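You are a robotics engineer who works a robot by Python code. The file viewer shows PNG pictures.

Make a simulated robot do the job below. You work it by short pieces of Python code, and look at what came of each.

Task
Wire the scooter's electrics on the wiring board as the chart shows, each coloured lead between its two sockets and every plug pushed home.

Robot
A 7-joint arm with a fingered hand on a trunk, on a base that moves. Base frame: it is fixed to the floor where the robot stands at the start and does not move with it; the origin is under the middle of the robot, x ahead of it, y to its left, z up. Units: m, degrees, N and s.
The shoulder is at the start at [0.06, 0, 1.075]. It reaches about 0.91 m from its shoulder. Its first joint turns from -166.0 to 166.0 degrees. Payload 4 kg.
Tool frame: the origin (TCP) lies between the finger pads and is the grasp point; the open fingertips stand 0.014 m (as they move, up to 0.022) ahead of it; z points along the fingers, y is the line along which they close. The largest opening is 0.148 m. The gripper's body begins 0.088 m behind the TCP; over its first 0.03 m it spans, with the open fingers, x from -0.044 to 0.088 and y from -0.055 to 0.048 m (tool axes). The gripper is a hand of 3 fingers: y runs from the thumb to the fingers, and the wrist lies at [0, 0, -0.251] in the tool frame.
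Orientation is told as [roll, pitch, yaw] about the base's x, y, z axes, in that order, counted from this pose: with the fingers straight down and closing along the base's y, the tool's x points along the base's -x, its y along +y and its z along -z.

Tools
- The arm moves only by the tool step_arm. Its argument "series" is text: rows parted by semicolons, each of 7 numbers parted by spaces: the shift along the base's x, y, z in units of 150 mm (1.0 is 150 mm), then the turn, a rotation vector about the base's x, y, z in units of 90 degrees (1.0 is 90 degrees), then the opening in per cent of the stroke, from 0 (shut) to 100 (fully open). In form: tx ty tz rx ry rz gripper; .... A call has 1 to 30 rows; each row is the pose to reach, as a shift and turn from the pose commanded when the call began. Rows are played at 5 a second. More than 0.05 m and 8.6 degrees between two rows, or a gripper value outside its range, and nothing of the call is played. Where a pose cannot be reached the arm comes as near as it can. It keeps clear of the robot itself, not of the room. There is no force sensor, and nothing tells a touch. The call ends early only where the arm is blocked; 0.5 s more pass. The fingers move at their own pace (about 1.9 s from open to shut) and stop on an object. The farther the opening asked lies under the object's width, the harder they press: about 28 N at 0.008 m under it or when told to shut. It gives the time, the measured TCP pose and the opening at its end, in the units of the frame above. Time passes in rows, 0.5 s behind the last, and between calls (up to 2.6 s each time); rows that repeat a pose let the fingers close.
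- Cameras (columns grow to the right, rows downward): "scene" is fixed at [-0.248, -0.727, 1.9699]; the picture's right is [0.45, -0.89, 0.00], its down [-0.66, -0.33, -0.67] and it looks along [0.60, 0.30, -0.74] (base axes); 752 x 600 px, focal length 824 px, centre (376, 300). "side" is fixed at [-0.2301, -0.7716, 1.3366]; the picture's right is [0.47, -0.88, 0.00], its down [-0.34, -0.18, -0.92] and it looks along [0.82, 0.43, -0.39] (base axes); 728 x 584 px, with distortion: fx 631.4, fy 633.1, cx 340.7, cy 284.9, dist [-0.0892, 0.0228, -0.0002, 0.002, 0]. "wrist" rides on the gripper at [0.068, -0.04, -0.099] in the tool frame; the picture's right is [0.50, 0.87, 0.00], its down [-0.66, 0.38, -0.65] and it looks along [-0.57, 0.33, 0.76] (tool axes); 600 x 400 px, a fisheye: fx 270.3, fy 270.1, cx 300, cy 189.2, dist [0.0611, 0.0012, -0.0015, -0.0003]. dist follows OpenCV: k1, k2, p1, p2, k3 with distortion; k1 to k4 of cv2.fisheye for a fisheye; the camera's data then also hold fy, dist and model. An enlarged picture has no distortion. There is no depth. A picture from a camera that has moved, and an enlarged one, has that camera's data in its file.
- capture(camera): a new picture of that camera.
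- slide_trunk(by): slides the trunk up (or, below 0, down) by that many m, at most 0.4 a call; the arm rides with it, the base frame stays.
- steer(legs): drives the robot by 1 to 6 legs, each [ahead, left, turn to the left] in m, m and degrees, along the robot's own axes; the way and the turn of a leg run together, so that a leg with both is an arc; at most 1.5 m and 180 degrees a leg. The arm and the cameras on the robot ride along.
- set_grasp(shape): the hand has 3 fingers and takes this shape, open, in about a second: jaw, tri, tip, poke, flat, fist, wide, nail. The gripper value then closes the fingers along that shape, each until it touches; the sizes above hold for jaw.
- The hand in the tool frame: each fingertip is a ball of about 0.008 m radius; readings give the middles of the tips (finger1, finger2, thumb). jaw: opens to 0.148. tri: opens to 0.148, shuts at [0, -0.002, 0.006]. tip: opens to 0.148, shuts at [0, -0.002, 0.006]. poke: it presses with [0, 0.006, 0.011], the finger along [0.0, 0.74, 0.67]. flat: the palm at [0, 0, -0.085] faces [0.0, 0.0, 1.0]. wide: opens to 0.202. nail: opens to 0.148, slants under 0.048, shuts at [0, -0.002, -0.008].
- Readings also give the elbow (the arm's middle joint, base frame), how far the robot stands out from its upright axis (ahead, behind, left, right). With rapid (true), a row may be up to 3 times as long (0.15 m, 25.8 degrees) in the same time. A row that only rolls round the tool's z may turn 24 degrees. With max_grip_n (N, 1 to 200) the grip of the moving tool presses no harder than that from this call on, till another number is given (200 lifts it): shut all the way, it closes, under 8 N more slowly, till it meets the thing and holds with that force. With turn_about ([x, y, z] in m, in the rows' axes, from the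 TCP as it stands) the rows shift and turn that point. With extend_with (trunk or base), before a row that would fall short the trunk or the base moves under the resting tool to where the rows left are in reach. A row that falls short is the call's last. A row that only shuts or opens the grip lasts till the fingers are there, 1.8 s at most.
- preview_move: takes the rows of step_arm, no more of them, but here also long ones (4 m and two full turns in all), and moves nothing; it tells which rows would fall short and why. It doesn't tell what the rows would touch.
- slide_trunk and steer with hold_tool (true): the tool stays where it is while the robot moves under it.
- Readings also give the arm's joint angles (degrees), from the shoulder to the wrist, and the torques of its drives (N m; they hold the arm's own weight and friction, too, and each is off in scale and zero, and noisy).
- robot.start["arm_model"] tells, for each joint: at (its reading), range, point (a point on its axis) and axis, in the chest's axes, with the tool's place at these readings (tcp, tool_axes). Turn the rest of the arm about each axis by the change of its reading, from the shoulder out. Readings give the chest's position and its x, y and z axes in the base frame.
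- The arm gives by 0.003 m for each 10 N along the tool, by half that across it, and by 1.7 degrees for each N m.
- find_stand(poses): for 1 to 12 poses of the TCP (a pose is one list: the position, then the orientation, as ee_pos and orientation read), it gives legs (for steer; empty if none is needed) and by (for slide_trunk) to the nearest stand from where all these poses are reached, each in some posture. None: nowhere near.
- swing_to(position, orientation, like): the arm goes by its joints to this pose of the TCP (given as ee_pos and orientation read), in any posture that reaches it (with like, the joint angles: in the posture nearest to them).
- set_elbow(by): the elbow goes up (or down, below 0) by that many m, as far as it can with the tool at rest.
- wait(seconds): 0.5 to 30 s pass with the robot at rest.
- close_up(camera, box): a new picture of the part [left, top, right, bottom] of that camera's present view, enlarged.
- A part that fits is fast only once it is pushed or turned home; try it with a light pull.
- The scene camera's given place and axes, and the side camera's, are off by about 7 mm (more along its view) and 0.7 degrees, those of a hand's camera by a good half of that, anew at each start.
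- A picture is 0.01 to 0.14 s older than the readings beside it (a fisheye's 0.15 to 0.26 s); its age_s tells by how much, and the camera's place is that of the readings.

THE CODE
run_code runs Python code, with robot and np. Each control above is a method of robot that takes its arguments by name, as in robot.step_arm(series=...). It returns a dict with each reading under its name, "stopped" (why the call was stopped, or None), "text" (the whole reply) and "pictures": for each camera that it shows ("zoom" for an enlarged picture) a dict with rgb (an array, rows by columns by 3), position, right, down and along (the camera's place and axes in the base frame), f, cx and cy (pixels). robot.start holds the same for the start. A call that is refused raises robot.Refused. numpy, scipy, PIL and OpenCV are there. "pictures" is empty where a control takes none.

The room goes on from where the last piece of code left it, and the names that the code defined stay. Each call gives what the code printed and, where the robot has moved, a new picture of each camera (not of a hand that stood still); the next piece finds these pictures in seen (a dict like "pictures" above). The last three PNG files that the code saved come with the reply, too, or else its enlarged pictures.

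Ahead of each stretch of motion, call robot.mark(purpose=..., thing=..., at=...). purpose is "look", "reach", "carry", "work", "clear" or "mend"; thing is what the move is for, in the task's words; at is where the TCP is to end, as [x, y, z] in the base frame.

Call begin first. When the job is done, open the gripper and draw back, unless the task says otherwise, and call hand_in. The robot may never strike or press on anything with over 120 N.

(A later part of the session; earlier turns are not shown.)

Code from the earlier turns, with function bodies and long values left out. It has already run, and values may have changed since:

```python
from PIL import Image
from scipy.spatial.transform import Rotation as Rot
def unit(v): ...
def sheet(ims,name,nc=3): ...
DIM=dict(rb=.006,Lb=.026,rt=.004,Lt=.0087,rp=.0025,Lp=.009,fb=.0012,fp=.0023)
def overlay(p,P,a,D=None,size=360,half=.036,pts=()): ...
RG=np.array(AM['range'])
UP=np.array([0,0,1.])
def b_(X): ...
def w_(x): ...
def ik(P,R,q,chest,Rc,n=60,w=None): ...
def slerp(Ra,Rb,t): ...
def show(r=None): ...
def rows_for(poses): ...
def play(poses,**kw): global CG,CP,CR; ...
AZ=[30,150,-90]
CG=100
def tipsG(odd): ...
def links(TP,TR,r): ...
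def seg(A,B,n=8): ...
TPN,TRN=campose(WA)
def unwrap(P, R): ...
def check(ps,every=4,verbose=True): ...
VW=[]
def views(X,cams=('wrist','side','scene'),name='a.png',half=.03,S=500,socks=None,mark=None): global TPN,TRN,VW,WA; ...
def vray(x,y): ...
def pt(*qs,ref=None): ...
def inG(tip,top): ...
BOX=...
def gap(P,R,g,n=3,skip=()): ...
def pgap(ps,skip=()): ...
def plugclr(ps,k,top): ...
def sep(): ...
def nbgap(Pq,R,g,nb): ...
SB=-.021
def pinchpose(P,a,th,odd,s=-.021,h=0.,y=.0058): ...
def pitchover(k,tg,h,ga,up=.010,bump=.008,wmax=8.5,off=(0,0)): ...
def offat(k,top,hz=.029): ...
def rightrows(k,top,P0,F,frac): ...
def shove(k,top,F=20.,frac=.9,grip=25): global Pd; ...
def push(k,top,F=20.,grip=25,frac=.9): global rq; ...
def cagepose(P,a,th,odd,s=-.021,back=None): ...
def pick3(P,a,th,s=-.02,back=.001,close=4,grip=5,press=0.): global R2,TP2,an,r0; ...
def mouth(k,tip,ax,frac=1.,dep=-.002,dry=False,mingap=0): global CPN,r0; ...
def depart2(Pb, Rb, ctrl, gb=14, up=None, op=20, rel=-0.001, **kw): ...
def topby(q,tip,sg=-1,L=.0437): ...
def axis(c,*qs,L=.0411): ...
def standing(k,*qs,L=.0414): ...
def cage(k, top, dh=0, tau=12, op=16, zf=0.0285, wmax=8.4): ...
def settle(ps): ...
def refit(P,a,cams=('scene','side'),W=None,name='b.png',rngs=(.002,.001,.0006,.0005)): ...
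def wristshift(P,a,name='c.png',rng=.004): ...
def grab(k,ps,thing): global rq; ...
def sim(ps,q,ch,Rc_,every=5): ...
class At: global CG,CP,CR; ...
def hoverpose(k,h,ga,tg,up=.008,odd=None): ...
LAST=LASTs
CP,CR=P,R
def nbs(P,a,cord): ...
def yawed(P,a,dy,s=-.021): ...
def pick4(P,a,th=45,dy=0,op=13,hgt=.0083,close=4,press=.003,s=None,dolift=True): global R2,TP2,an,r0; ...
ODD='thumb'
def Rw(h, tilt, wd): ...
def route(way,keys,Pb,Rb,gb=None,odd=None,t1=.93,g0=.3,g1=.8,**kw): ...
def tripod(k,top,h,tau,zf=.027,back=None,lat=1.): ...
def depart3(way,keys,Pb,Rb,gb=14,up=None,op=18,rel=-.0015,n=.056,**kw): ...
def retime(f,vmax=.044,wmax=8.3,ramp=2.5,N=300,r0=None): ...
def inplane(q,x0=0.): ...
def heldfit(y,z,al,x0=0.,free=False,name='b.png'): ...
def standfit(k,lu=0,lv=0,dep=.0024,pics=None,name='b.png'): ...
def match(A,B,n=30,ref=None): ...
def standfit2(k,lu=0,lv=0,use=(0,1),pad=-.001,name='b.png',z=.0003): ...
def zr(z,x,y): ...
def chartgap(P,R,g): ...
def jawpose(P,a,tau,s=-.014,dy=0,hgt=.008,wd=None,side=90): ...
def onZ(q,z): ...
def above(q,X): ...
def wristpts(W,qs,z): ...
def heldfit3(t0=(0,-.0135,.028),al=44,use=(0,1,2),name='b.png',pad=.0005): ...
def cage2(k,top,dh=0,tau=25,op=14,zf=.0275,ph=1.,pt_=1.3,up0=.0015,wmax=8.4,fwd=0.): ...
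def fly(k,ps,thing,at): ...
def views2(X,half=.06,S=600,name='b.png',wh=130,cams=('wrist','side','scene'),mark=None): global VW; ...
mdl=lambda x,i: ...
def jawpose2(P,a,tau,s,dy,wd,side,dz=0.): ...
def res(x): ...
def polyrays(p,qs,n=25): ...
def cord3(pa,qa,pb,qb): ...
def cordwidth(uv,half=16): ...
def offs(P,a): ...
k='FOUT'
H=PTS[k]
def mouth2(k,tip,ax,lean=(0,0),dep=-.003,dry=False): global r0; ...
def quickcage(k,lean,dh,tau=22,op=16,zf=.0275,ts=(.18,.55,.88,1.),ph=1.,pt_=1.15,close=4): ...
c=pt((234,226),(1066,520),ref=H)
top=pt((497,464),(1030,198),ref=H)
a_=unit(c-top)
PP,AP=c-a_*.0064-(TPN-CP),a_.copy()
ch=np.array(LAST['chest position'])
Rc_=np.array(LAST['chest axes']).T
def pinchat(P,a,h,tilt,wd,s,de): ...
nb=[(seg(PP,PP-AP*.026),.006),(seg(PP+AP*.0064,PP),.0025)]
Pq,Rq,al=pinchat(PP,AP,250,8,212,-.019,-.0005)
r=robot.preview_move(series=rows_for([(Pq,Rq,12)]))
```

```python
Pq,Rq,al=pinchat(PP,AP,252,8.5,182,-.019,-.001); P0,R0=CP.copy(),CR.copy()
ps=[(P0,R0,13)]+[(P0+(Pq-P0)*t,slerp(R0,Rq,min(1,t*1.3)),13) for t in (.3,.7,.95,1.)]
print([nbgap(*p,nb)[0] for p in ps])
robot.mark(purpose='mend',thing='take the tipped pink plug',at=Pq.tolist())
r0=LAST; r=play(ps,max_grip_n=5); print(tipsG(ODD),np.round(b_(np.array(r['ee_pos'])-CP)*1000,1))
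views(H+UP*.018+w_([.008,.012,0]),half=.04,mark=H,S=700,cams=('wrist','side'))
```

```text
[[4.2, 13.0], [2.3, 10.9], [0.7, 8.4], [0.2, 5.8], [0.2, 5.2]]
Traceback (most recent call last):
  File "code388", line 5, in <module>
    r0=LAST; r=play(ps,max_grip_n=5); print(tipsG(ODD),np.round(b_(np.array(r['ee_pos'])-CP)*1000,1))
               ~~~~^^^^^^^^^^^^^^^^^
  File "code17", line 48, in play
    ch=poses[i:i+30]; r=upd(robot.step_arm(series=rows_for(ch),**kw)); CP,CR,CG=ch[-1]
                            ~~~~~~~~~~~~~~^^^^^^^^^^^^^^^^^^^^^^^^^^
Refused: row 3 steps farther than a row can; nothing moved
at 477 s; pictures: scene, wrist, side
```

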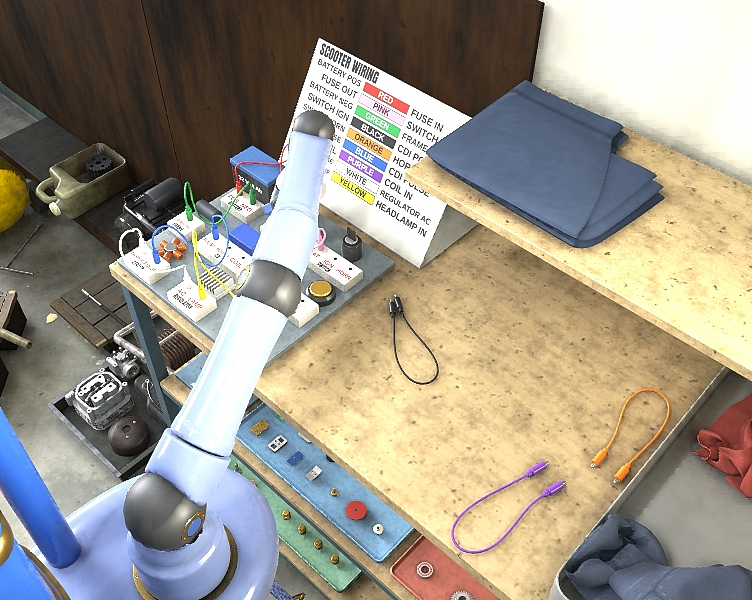

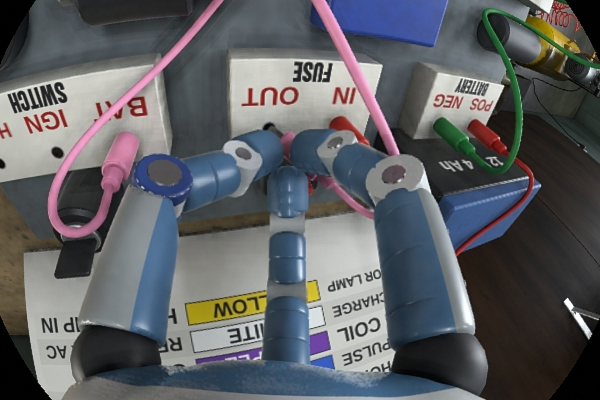

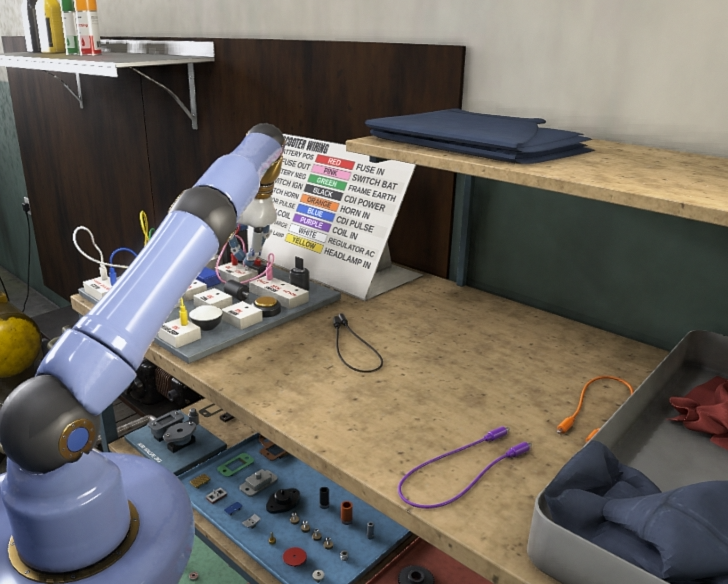

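```python
import inspect
G_=globals()
views(H+UP*.016,half=.04,socks=[k],mark=H)
show()
```

```text
FOUT 2.0 NO; 
t 459.3 tcp(b) [0.7436 0.1728 0.8887] ori [16.2, 6.0, -38.7] open 0.0068 q [-10.3, 57.0, 46.9, 38.4, -24.6, 82.9, -29.3] elbow [ 0.4723 -0.0794  1.0788] chest [ 0.1256 -0.1591  0.9139]
tips [ 5.9  4.5  4.2 -6.7  4.2  3.9  1.  -7.8  3.6] tau [-0.04, -27.59, 3.51, -4.33, 0.27, -0.13, -0.05]
at 483 s; pictures: a.png
```

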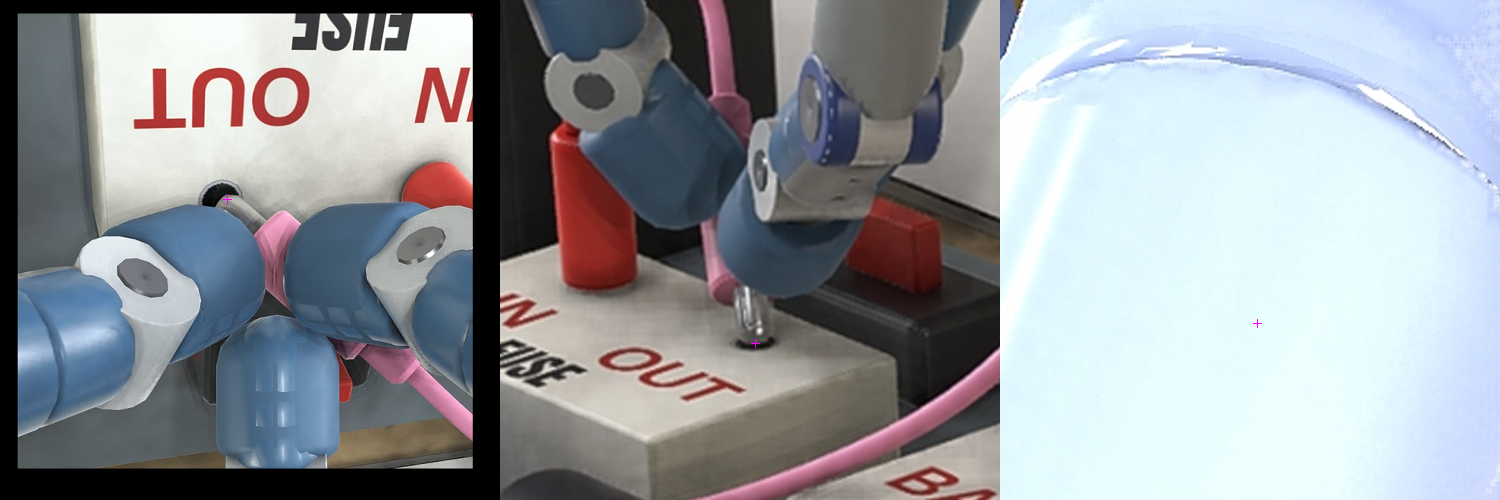

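```python
views2(H+UP*.03,half=.10,S=600,wh=190,mark=H)
print(b_(PP),b_(AP),b_(H))
Image.fromarray(robot.capture(camera='side')['pictures']['side']['rgb']).save('c.png')
Image.fromarray(robot.capture(camera='scene')['pictures']['scene']['rgb']).save('d.png')
print(AZ, DIM, SB)
```

```text
[0.7409 0.1755 0.8644] [-0.4094 -0.6192 -0.67  ] [0.7381 0.1702 0.8575]
[30, 150, -90] {'rb': 0.006, 'Lb': 0.026, 'rt': 0.004, 'Lt': 0.0087, 'rp': 0.0025, 'Lp': 0.009, 'fb': 0.0012, 'fp': 0.0023} -0.021
at 489 s; pictures: b.png, c.png, d.png
```

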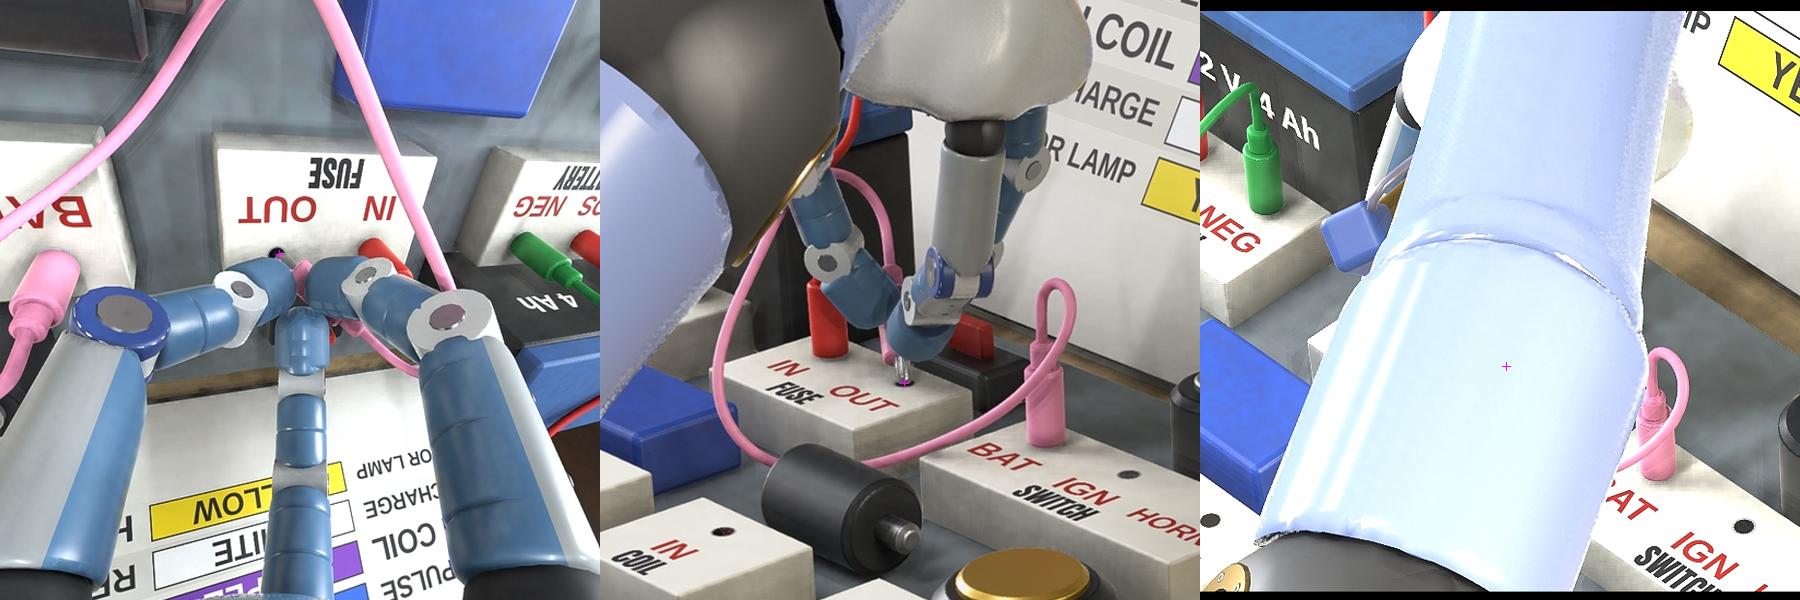

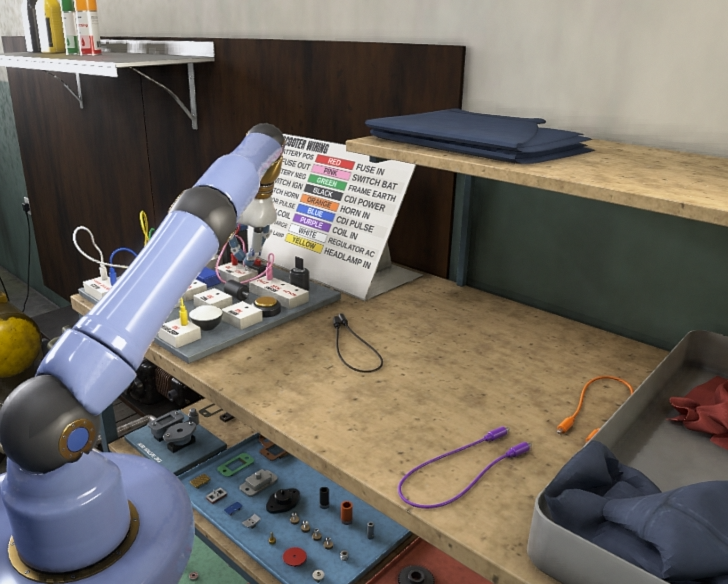

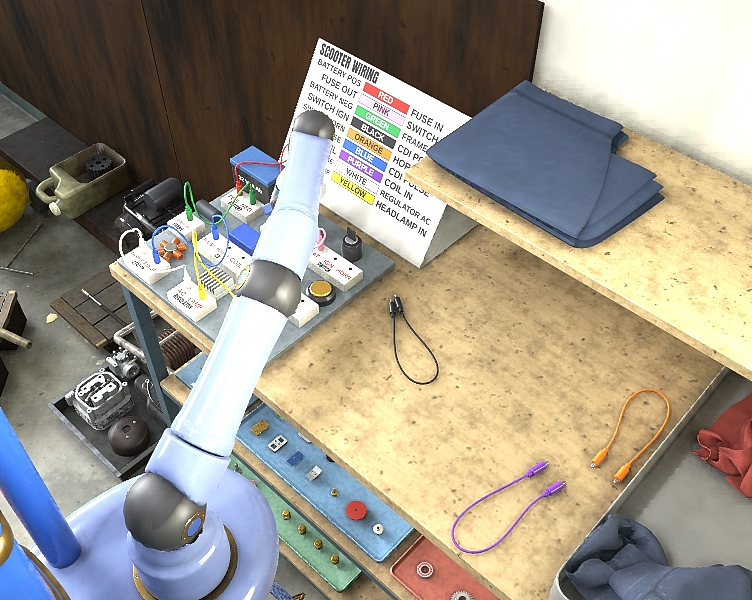

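```python
print(BOX)
Pq,Rq,al=pinchat(PP,AP,252,8.5,182,-.019,-.001)
print(al,b_(Pq),b_(CP),np.degrees(Rot.from_matrix(Rq@CR.T).magnitude()))
print(gap(Pq,Rq,13),nbgap(Pq,Rq,13,nb))
print(RG)
tv,h=unwrap(CP,CR); print(h,np.degrees(np.linalg.norm(tv)),np.degrees(b_(tv)))
views(H+UP*.016,half=.04,socks=[k],mark=H)
sheet([overlay(v[0],PP,AP,size=600,half=.04) for v in VW[:2]],'b.png',2)
```

```text
{'bBATT': (0.702, 0.75, 0.272, 0.352, 0), 'bFUSE': (0.702, 0.75, 0.15, 0.23, 0), 'bSW': (0.702, 0.75, -0.003, 0.117, 0), 'bFRAME': (0.585, 0.633, 0.319, 0.375, 0), 'bCDI': (0.585, 0.633, 0.167, 0.287, 0), 'bCOIL': (0.585, 0.633, 0.084, 0.14, 0), 'bHORN': (0.585, 0.633, -0.004, 0.052, 0), 'bSTAT': (0.467, 0.515, 0.277, 0.357, 0), 'bREG': (0.467, 0.515, 0.142, 0.222, 0), 'bHEAD': (0.467, 0.515, 0.019, 0.075, 0), 'battery': (0.756, 0.811, 0.259, 0.365, 0.056), 'lid': (0.7525, 0.813, 0.255, 0.368, 0.064, 0.055), 'keybody': (0.783, 0.057, 0.02, 0.018), 'key': (0.783, 0.057, 0.012, 0.042), 'fuse': (0.771, 0.797, 0.171, 0.209, -0.008), 'horn': (0.668, 0.024, 0.026, 0), 'cdi': (0.643, 0.685, 0.195, 0.258, 0.003), 'coil': (0.653, 0.683, 0.085, 0.14, 0.005), 'tube': (0.653, 0.683, 0.32, 0.375, 0.005), 'fins': (0.525, 0.575, 0.152, 0.212, 0), 'lamp': (0.55, 0.047, 0.031, 0.009), 'board': (0.462, 0.826, -0.021, 0.375, -0.022), 'chart': (0.9, 1.03, -0.056, 0.37, 0.2), 'tray': (0.45, 1.1, -0.9, -0.602, 0.036), 'fusered': (0.779, 0.791, 0.181, 0.203, 0.004)}
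53.20320365606301 [0.746  0.1814 0.8826] [0.7423 0.1715 0.8898] 19.651282092876922
[('plugFIN', -2), ('bFUSE', 9), ('fusered', 15)] ([0.2, 5.2], 47.7)
[[-164.  164.]
 [ -84.  118.]
 [-147.  147.]
 [   2.  147.]
 [-164.  164.]
 [-115.  115.]
 [-172.  172.]]
-113.64379805705991 17.116059187393176 [17.0956 -0.8366  0.    ]
FOUT 2.0 NO;
at 494 s; pictures: a.png, b.png
```

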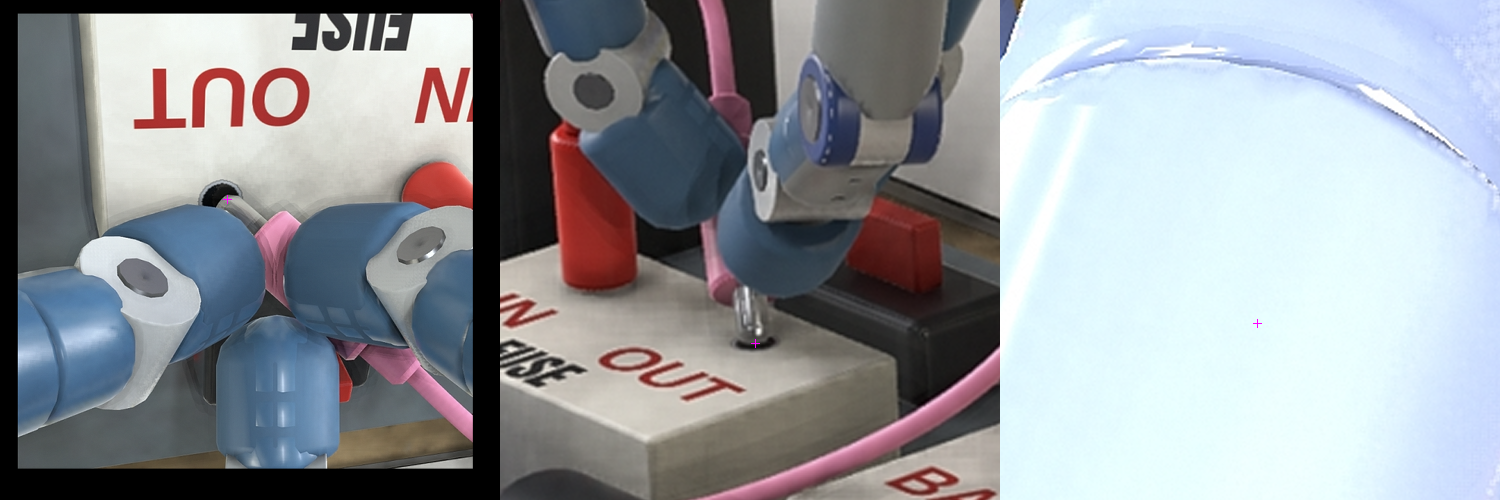

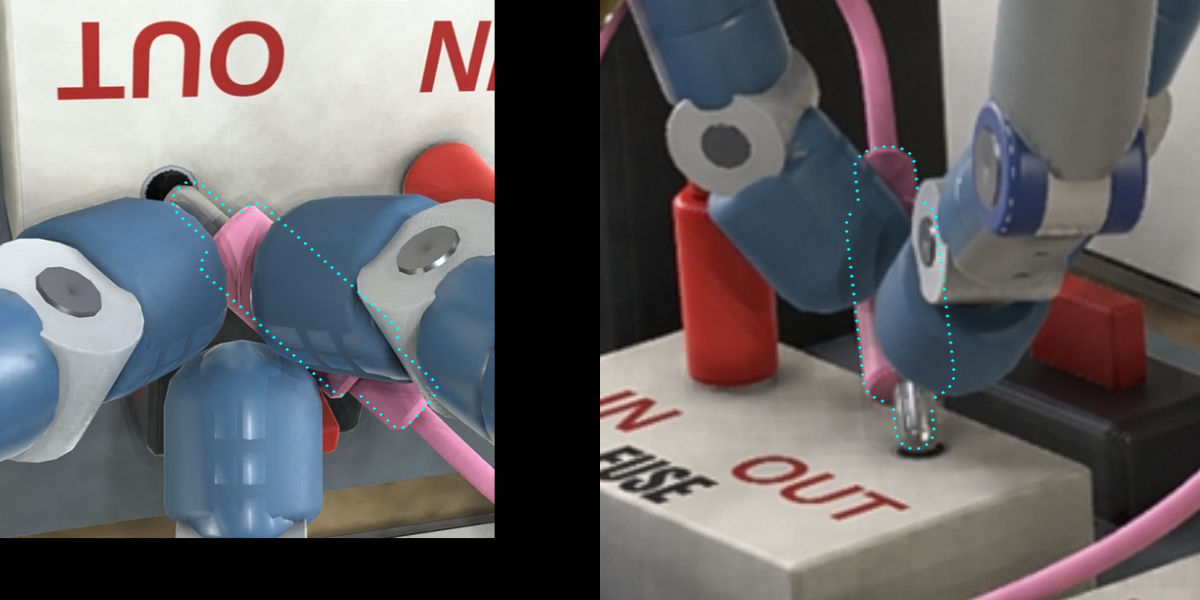

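```python
Pa,Ra=CP.copy(),CR.copy()
f=lambda t:(Pa+(Pq-Pa)*[t,t,t**1.6],slerp(Ra,Rq,t),13)
ps=[(Pa+UP*.0005,Ra,13)]+[f(t) for t in (.25,.6,.88,.99,1)]
print([nbgap(*p,nb)[0] for p in ps]); pgap(ps); check(ps,verbose=False)
robot.mark(purpose='mend',thing='leaning pink plug at FUSE OUT',at=Pq.tolist())
r=play(ps); print(tipsG(ODD),np.round(b_(np.array(r['ee_pos'])-CP)*1000,1))
views(H+UP*.016,half=.04,mark=H)
```

```text
[[4.3, 13.4], [2.8, 11.7], [1.1, 9.0], [0.2, 6.4], [0.2, 5.3], [0.2, 5.2]]
least gap ('plugFIN', -2) at row 4 of 6 [8, 4, 1, -1, -2, -2]
rows 6 ik err 0.0001 shelf gap 0.119 joint margin 23 lowest [50, 50, 49, 47, 46, 46]
[[14.8, 8.0, 5.7], [-14.9, 8.7, 5.8], [-0.6, -17.8, 5.8]] [ 0.9  0.1 -0.7]
at 496 s; pictures: scene, wrist, side, a.png
```

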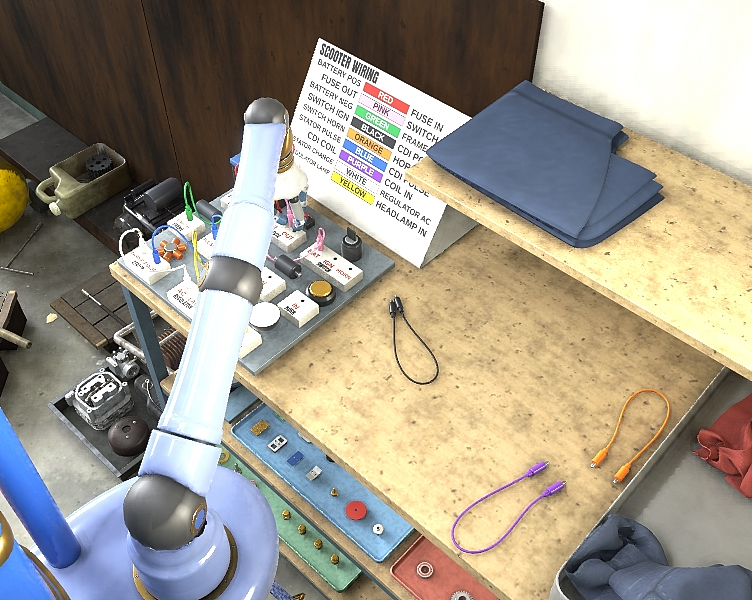

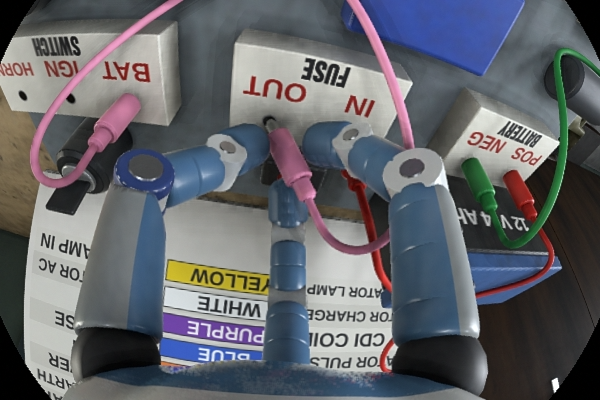

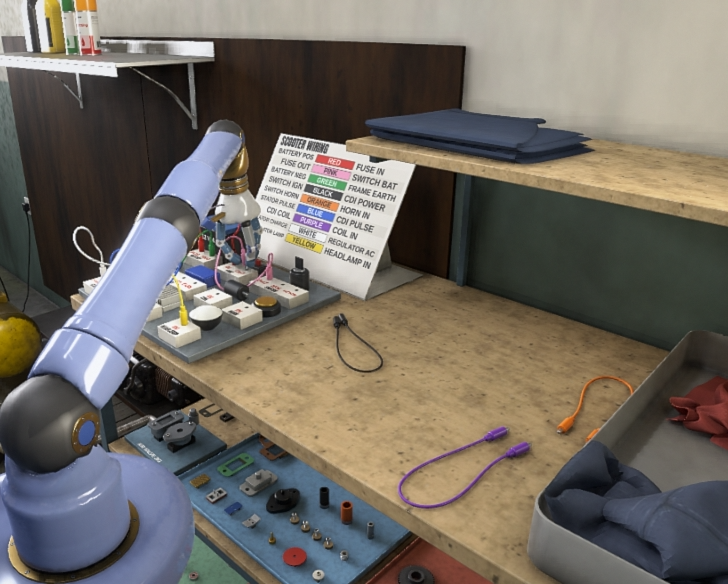

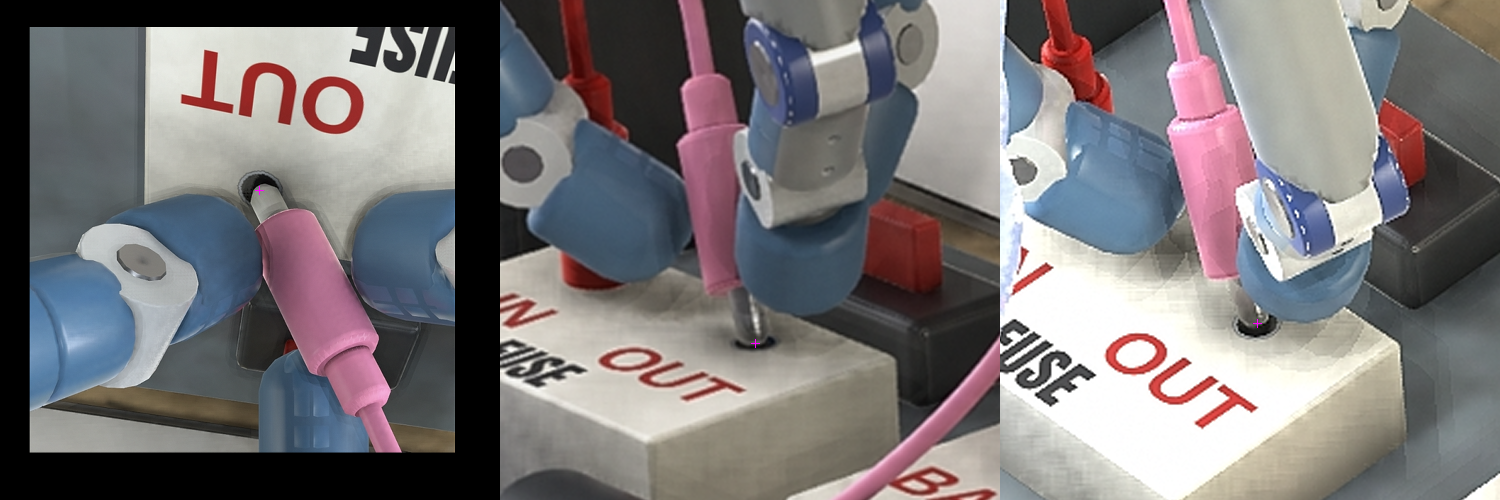

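```python
views(H+UP*.02,half=.034,S=600,socks=[k],mark=H)
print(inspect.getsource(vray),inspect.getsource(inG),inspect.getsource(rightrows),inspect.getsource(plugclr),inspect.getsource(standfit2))
```

```text
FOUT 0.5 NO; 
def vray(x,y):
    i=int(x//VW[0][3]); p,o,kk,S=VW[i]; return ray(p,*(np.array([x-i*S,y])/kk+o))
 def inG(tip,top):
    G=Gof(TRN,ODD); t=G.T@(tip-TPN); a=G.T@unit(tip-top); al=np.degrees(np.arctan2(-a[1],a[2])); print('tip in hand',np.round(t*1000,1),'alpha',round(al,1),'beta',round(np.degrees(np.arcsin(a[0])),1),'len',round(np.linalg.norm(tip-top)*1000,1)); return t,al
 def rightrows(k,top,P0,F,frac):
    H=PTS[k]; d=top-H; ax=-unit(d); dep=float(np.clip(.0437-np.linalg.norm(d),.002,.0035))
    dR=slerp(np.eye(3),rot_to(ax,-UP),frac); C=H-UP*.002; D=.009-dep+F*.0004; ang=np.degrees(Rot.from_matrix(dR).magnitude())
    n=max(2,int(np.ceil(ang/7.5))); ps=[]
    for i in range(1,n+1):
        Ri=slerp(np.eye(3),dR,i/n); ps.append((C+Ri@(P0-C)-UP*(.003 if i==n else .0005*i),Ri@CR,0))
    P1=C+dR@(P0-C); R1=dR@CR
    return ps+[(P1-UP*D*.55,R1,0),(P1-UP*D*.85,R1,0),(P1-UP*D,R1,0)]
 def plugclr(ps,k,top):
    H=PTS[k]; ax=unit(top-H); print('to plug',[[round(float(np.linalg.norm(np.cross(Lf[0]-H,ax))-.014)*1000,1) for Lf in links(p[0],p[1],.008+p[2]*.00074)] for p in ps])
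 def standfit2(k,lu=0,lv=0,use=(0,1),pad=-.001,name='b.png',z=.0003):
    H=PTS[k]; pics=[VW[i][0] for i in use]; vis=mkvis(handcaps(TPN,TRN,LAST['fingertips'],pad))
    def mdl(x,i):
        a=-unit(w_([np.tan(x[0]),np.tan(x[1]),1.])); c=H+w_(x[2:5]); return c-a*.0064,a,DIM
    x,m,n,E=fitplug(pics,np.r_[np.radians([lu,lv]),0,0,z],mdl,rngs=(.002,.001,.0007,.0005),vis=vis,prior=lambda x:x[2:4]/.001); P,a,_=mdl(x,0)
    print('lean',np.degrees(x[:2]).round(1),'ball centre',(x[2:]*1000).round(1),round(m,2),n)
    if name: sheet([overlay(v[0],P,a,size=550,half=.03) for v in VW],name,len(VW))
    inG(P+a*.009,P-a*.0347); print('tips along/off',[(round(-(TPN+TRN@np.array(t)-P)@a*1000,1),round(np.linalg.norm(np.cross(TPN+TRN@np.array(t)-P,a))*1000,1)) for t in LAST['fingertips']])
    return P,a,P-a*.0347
at 496 s; pictures: a.png
```

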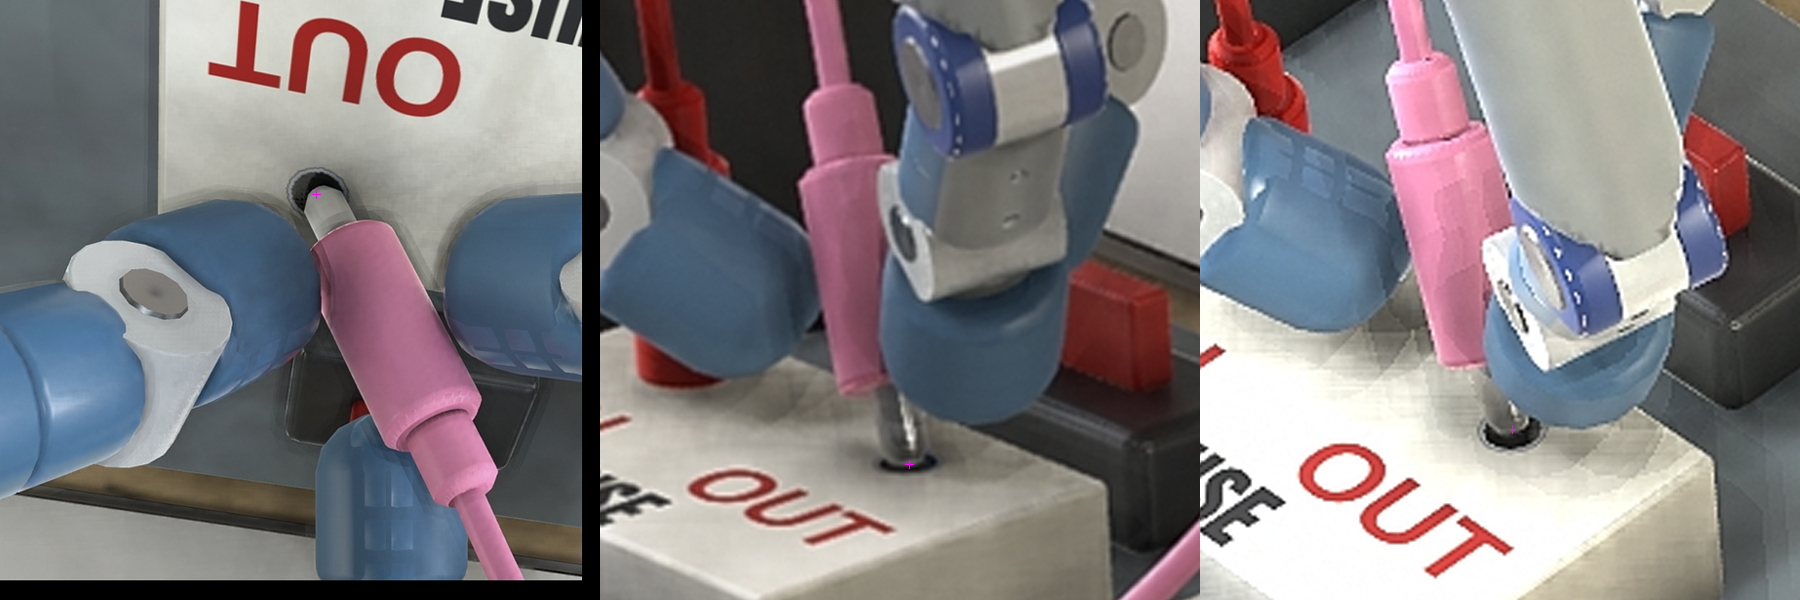

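```python
c=pt((326,207),(906,441),(1507,412),ref=H)
tip,ax,top=axis(c,(466,487),(838,92),(1421,65))
P_,a_=tip-ax*.009,ax
print('tips along/off',[(round(-(TPN+TRN@np.array(t)-P_)@a_*1000,1),round(np.linalg.norm(np.cross(TPN+TRN@np.array(t)-P_,a_))*1000,1)) for t in LAST['fingertips']])
# where the axis crosses the tips' plane
s=(.0057-(TRN.T@(P_-TPN))[2])/(TRN.T@a_)[2]; print(np.round(TRN.T@(P_+a_*s-TPN)*1000,1),s)
sheet([overlay(v[0],P_,a_,size=600,half=.034) for v in VW],'b.png',3)
print(b_(TPN-CP))
```

```text
point [0.4 1.2 2. ] miss [0.3 0.4 0.1]
lean [14. 30.] res 0.8 tip [-0.1 -0.1 -0.2]
tip in hand [  7.3 -14.8  23.2] alpha 35.5 beta 9.6 len 43.7
tips along/off [(np.float64(16.8), np.float64(14.6)), (np.float64(22.1), np.float64(19.5)), (np.float64(4.5), np.float64(13.8))]
[ 3.7 -2.3  5.7] -0.012782980730143636
[-0.0001  0.0004 -0.0005]
at 496 s; pictures: b.png
```

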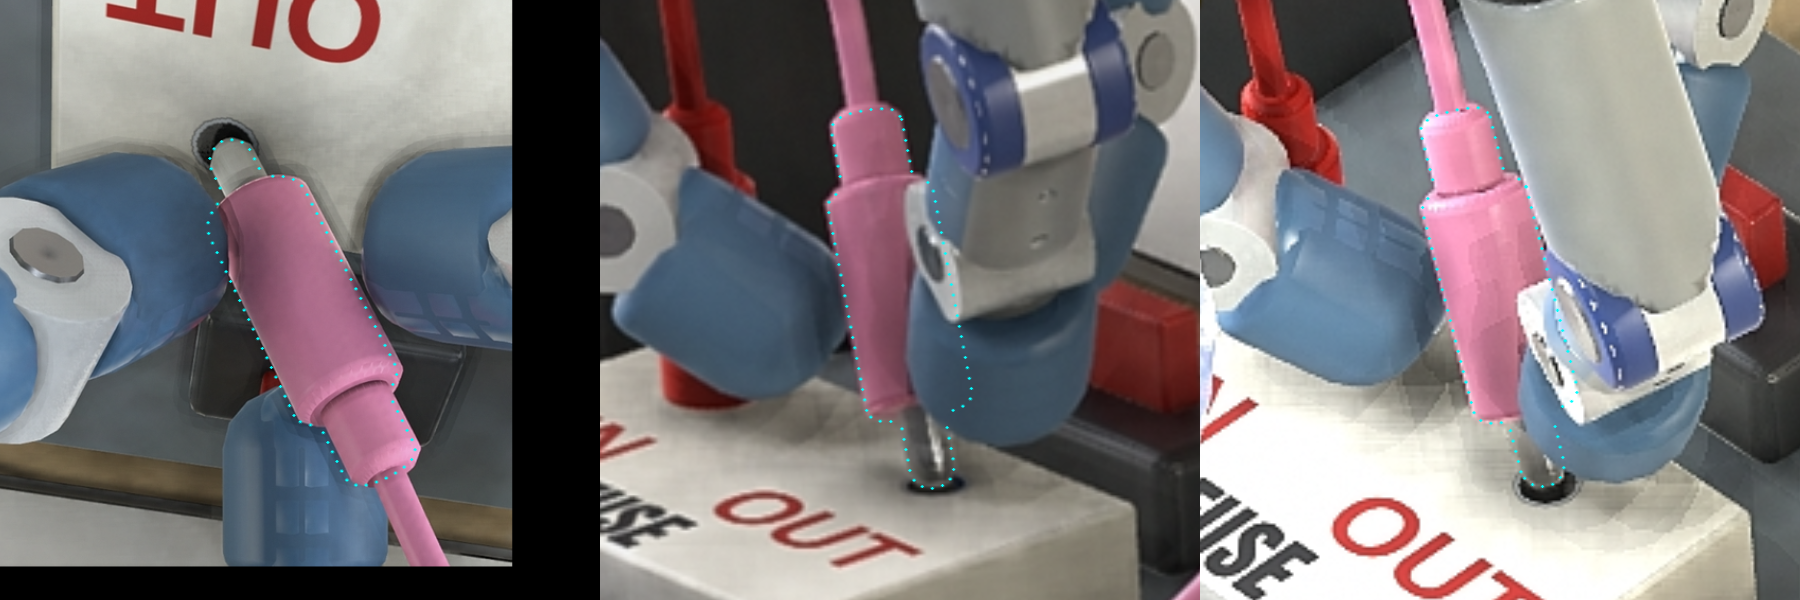

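```python
for h,t,wd in ((252,8.5,182),(258,10,210),(262,12,230),(265,14,250),(270,14,270)):
    R=Rw(h,t,wd); P=H+UP*.027-R[:,2]*.0057
    q,e,el=ik(P-UP*.012,R,np.array(LAST['joint angles']),np.array(LAST['chest position']),np.array(LAST['chest axes']).T)
    print(h,t,wd,gap(P,R,10.5),gap(P-UP*.009,R,8),gap(P-UP*.006,R,18),np.round(q),round(e,4))
print(CG,LAST['opening'])
```

```text
252 8.5 182 [('plugFIN', 12), ('bFUSE', 17), ('fusered', 28)] [('bFUSE', 8), ('plugFIN', 12), ('fusered', 23)] [('bFUSE', 11), ('plugFIN', 12), ('fusered', 21)] [-20.  55.  38.  39. -36.  86. -29.] 0.0002
258 10 210 [('plugFIN', 16), ('bFUSE', 17), ('plugSBAT', 23)] [('bFUSE', 8), ('plugFIN', 16), ('plugSBAT', 19)] [('bFUSE', 10), ('plugFIN', 16), ('plugSBAT', 16)] [-15.  52.  41.  47. -34.  79. -34.] 0.0001
262 12 230 [('bFUSE', 16), ('plugFIN', 18), ('plugSBAT', 18)] [('bFUSE', 7), ('plugSBAT', 13), ('plugFIN', 18)] [('bFUSE', 9), ('plugSBAT', 11), ('plugFIN', 18)] [-11.  51.  44.  50. -31.  76. -39.] 0.0
265 14 250 [('plugSBAT', 14), ('bFUSE', 15), ('plugFIN', 19)] [('bFUSE', 6), ('plugSBAT', 8), ('plugFIN', 19)] [('plugSBAT', 6), ('bFUSE', 8), ('plugFIN', 19)] [ -9.  53.  47.  49. -29.  77. -44.] 0.0
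270 14 270 [('plugSBAT', 13), ('bFUSE', 15), ('plugFIN', 21)] [('bFUSE', 6), ('plugSBAT', 7), ('plugFIN', 21)] [('plugSBAT', 4), ('bFUSE', 8), ('plugFIN', 21)] [-11.  58.  48.  38. -28.  85. -52.] 0.0
13 0.0193
at 496 s; pictures: none, as the robot has not moved
```

```python
C0=CP+CR[:,2]*.0057; d0=C0-c; L0=np.linalg.norm(d0); C1=H+UP*.027; c1=H+UP*.0005
def f(t):
    cc=c+(c1-c)*t; dd=unit(unit(d0)*(1-t)+UP*t); L=L0+(.0265-L0)*t**2
    return (cc+dd*L-CR[:,2]*.0057,CR,10.5)
ps=[f(t) for t in (.15,.4,.65,.85,.98,1)]
print([np.round(b_(p[0]-CP)*1000,1).tolist() for p in ps])
robot.mark(purpose='mend',thing='stand the pink plug up in FUSE OUT',at=ps[-1][0].tolist())
r=play(ps); rq=LAST; print(tipsG(ODD),np.round(b_(np.array(r['ee_pos'])-CP)*1000,1))
views(H+UP*.02,half=.034,S=600,socks=[k],mark=H)
```

```text
[[-1.1, -1.4, 1.0], [-3.1, -4.0, 2.8], [-5.3, -6.8, 4.8], [-7.2, -9.3, 6.4], [-8.5, -11.0, 7.4], [-8.7, -11.2, 7.6]]
[[12.0, 8.1, 6.1], [-10.7, 6.1, 4.8], [-0.1, -14.9, 6.2]] [ 0.9  1.2 -0.4]
FOUT 0.2 ok;
at 498 s; pictures: scene, wrist, side, a.png
```

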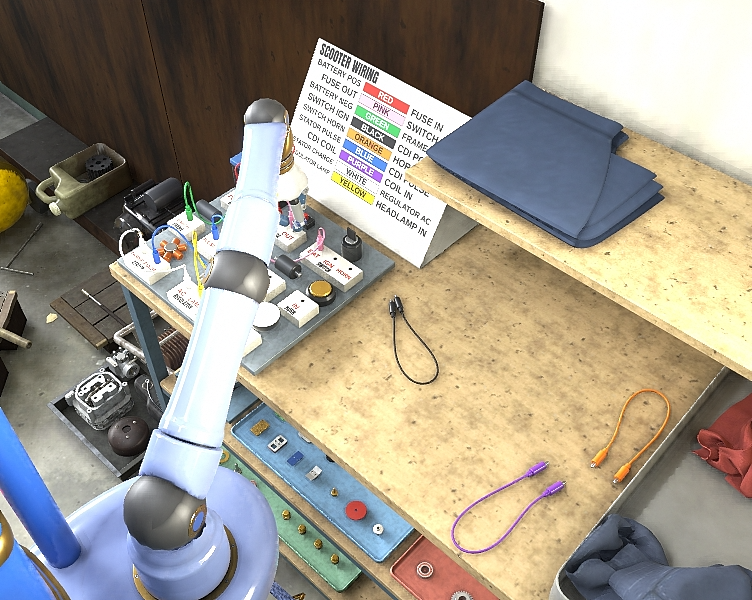

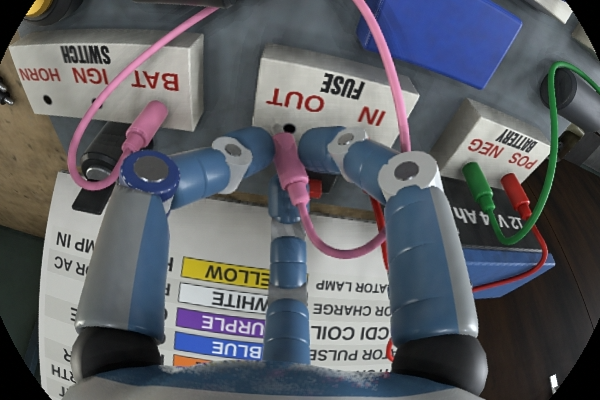

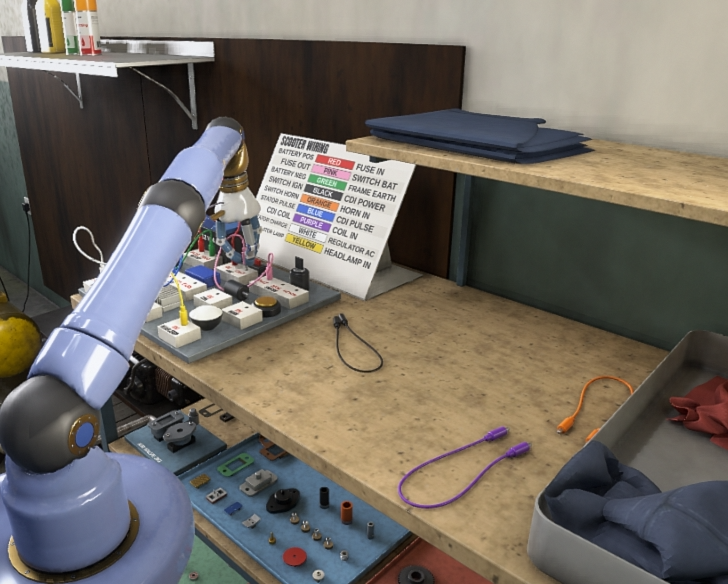

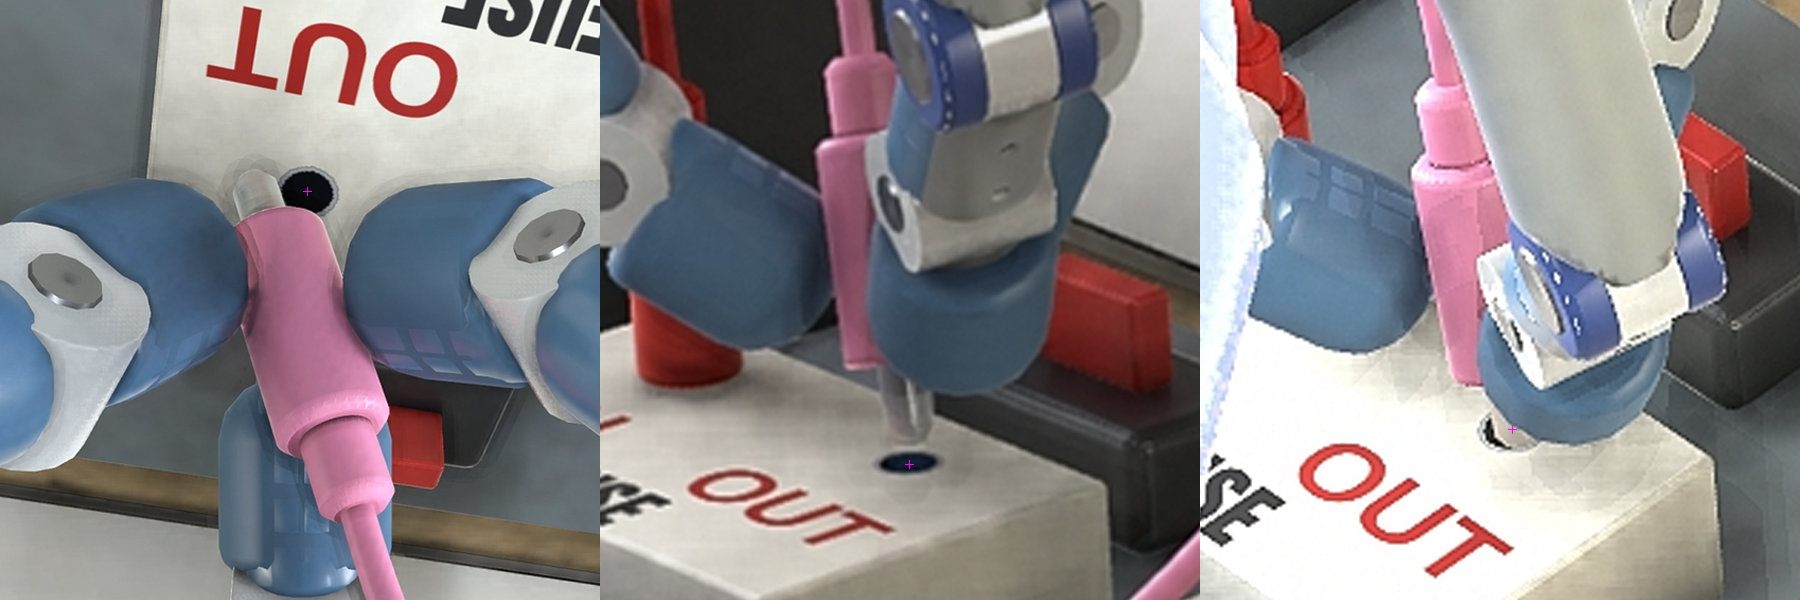

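```python
c=pt((255,191),(907,420),(1513,425),ref=H)
tip,ax,top=axis(c,(355,496),(859,62),(1450,92))
P_,a_=tip-ax*.009,ax
def tipsrel(P_,a_):
    print('tips along/off',[(round(float(-(TPN+TRN@np.array(t)-P_)@a_*1000),1),round(float(np.linalg.norm(np.cross(TPN+TRN@np.array(t)-P_,a_))*1000),1)) for t in LAST['fingertips']])
    s=(.0057-(TRN.T@(P_-TPN))[2])/(TRN.T@a_)[2]; print('axis at tips',np.round(TRN.T@(P_+a_*s-TPN)*1000,1),round(s*1000,1))
tipsrel(P_,a_)
sheet([overlay(v[0],P_,a_,size=600,half=.034) for v in VW],'b.png',3)
print(LAST['opening'])
```

```text
point [-5.2 -6.7  8.7] miss [0.  0.1 0.2]
lean [10.  20.1] res 0.5 tip [-5.7 -7.6  6.3]
tip in hand [  6.4 -10.7  24.6] alpha 25.3 beta 10.2 len 43.2
tips along/off [(14.4, 13.5), (18.7, 14.1), (6.8, 12.2)]
axis at tips [ 2.7 -1.8  5.7] -12.2
0.0147
at 498 s; pictures: b.png
```

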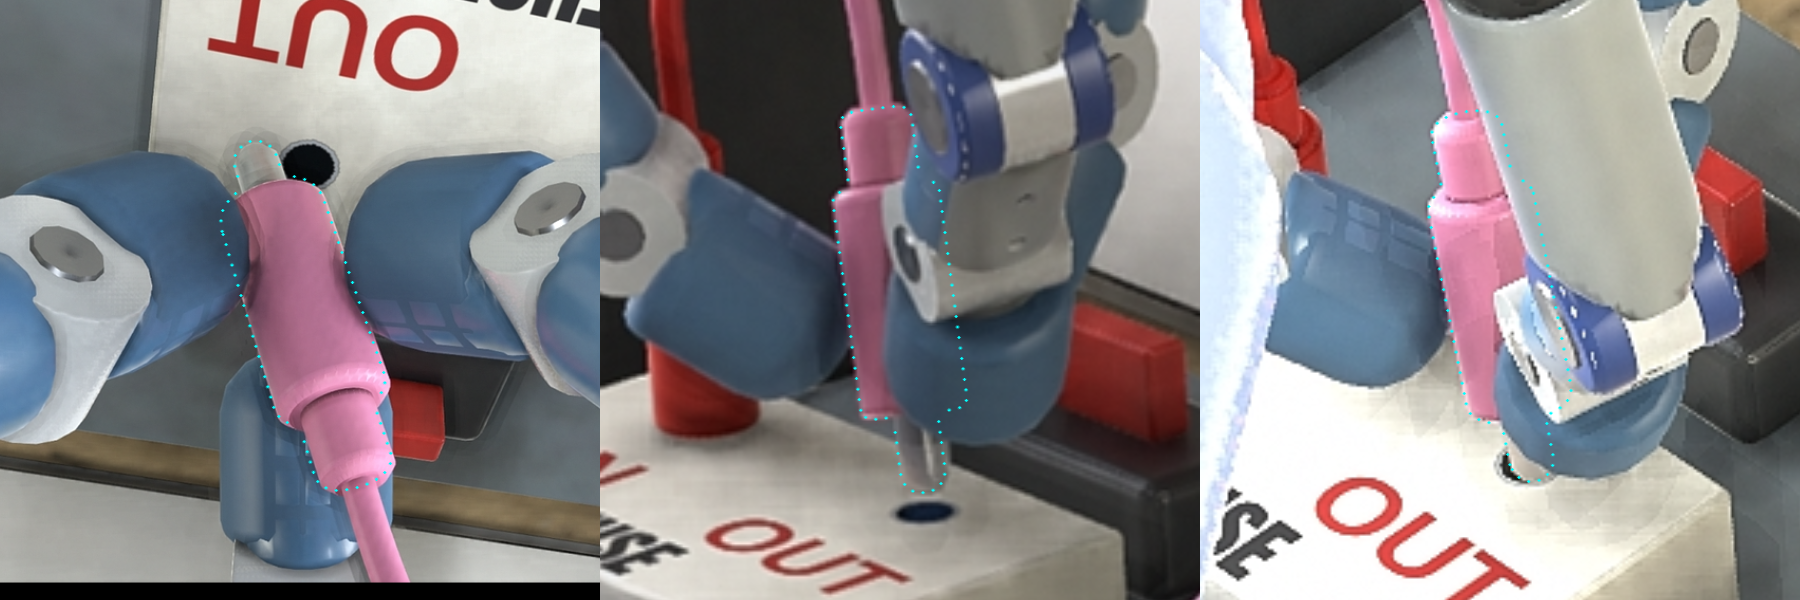

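```python
d=H+UP*.0035+ax*.0026-UP*.0-(tip); d=(H+UP*.006)-c
ps=[(CP+d*t,CR,4) for t in (.5,.95,1)]
robot.mark(purpose='carry',thing='pink plug to FUSE OUT',at=ps[-1][0].tolist())
r=play(ps,max_grip_n=3); print(tipsG(ODD),np.round(b_(np.array(r['ee_pos'])-CP)*1000,1))
views(H+UP*.02,half=.034,S=600,socks=[k],mark=H)
```

```text
[[10.5, 7.1, 5.0], [-10.1, 5.5, 4.6], [-0.6, -13.9, 5.9]] [ 1.2 -0.5 -0.2]
FOUT 1.6 NO;
at 499 s; pictures: scene, wrist, side, a.png
```

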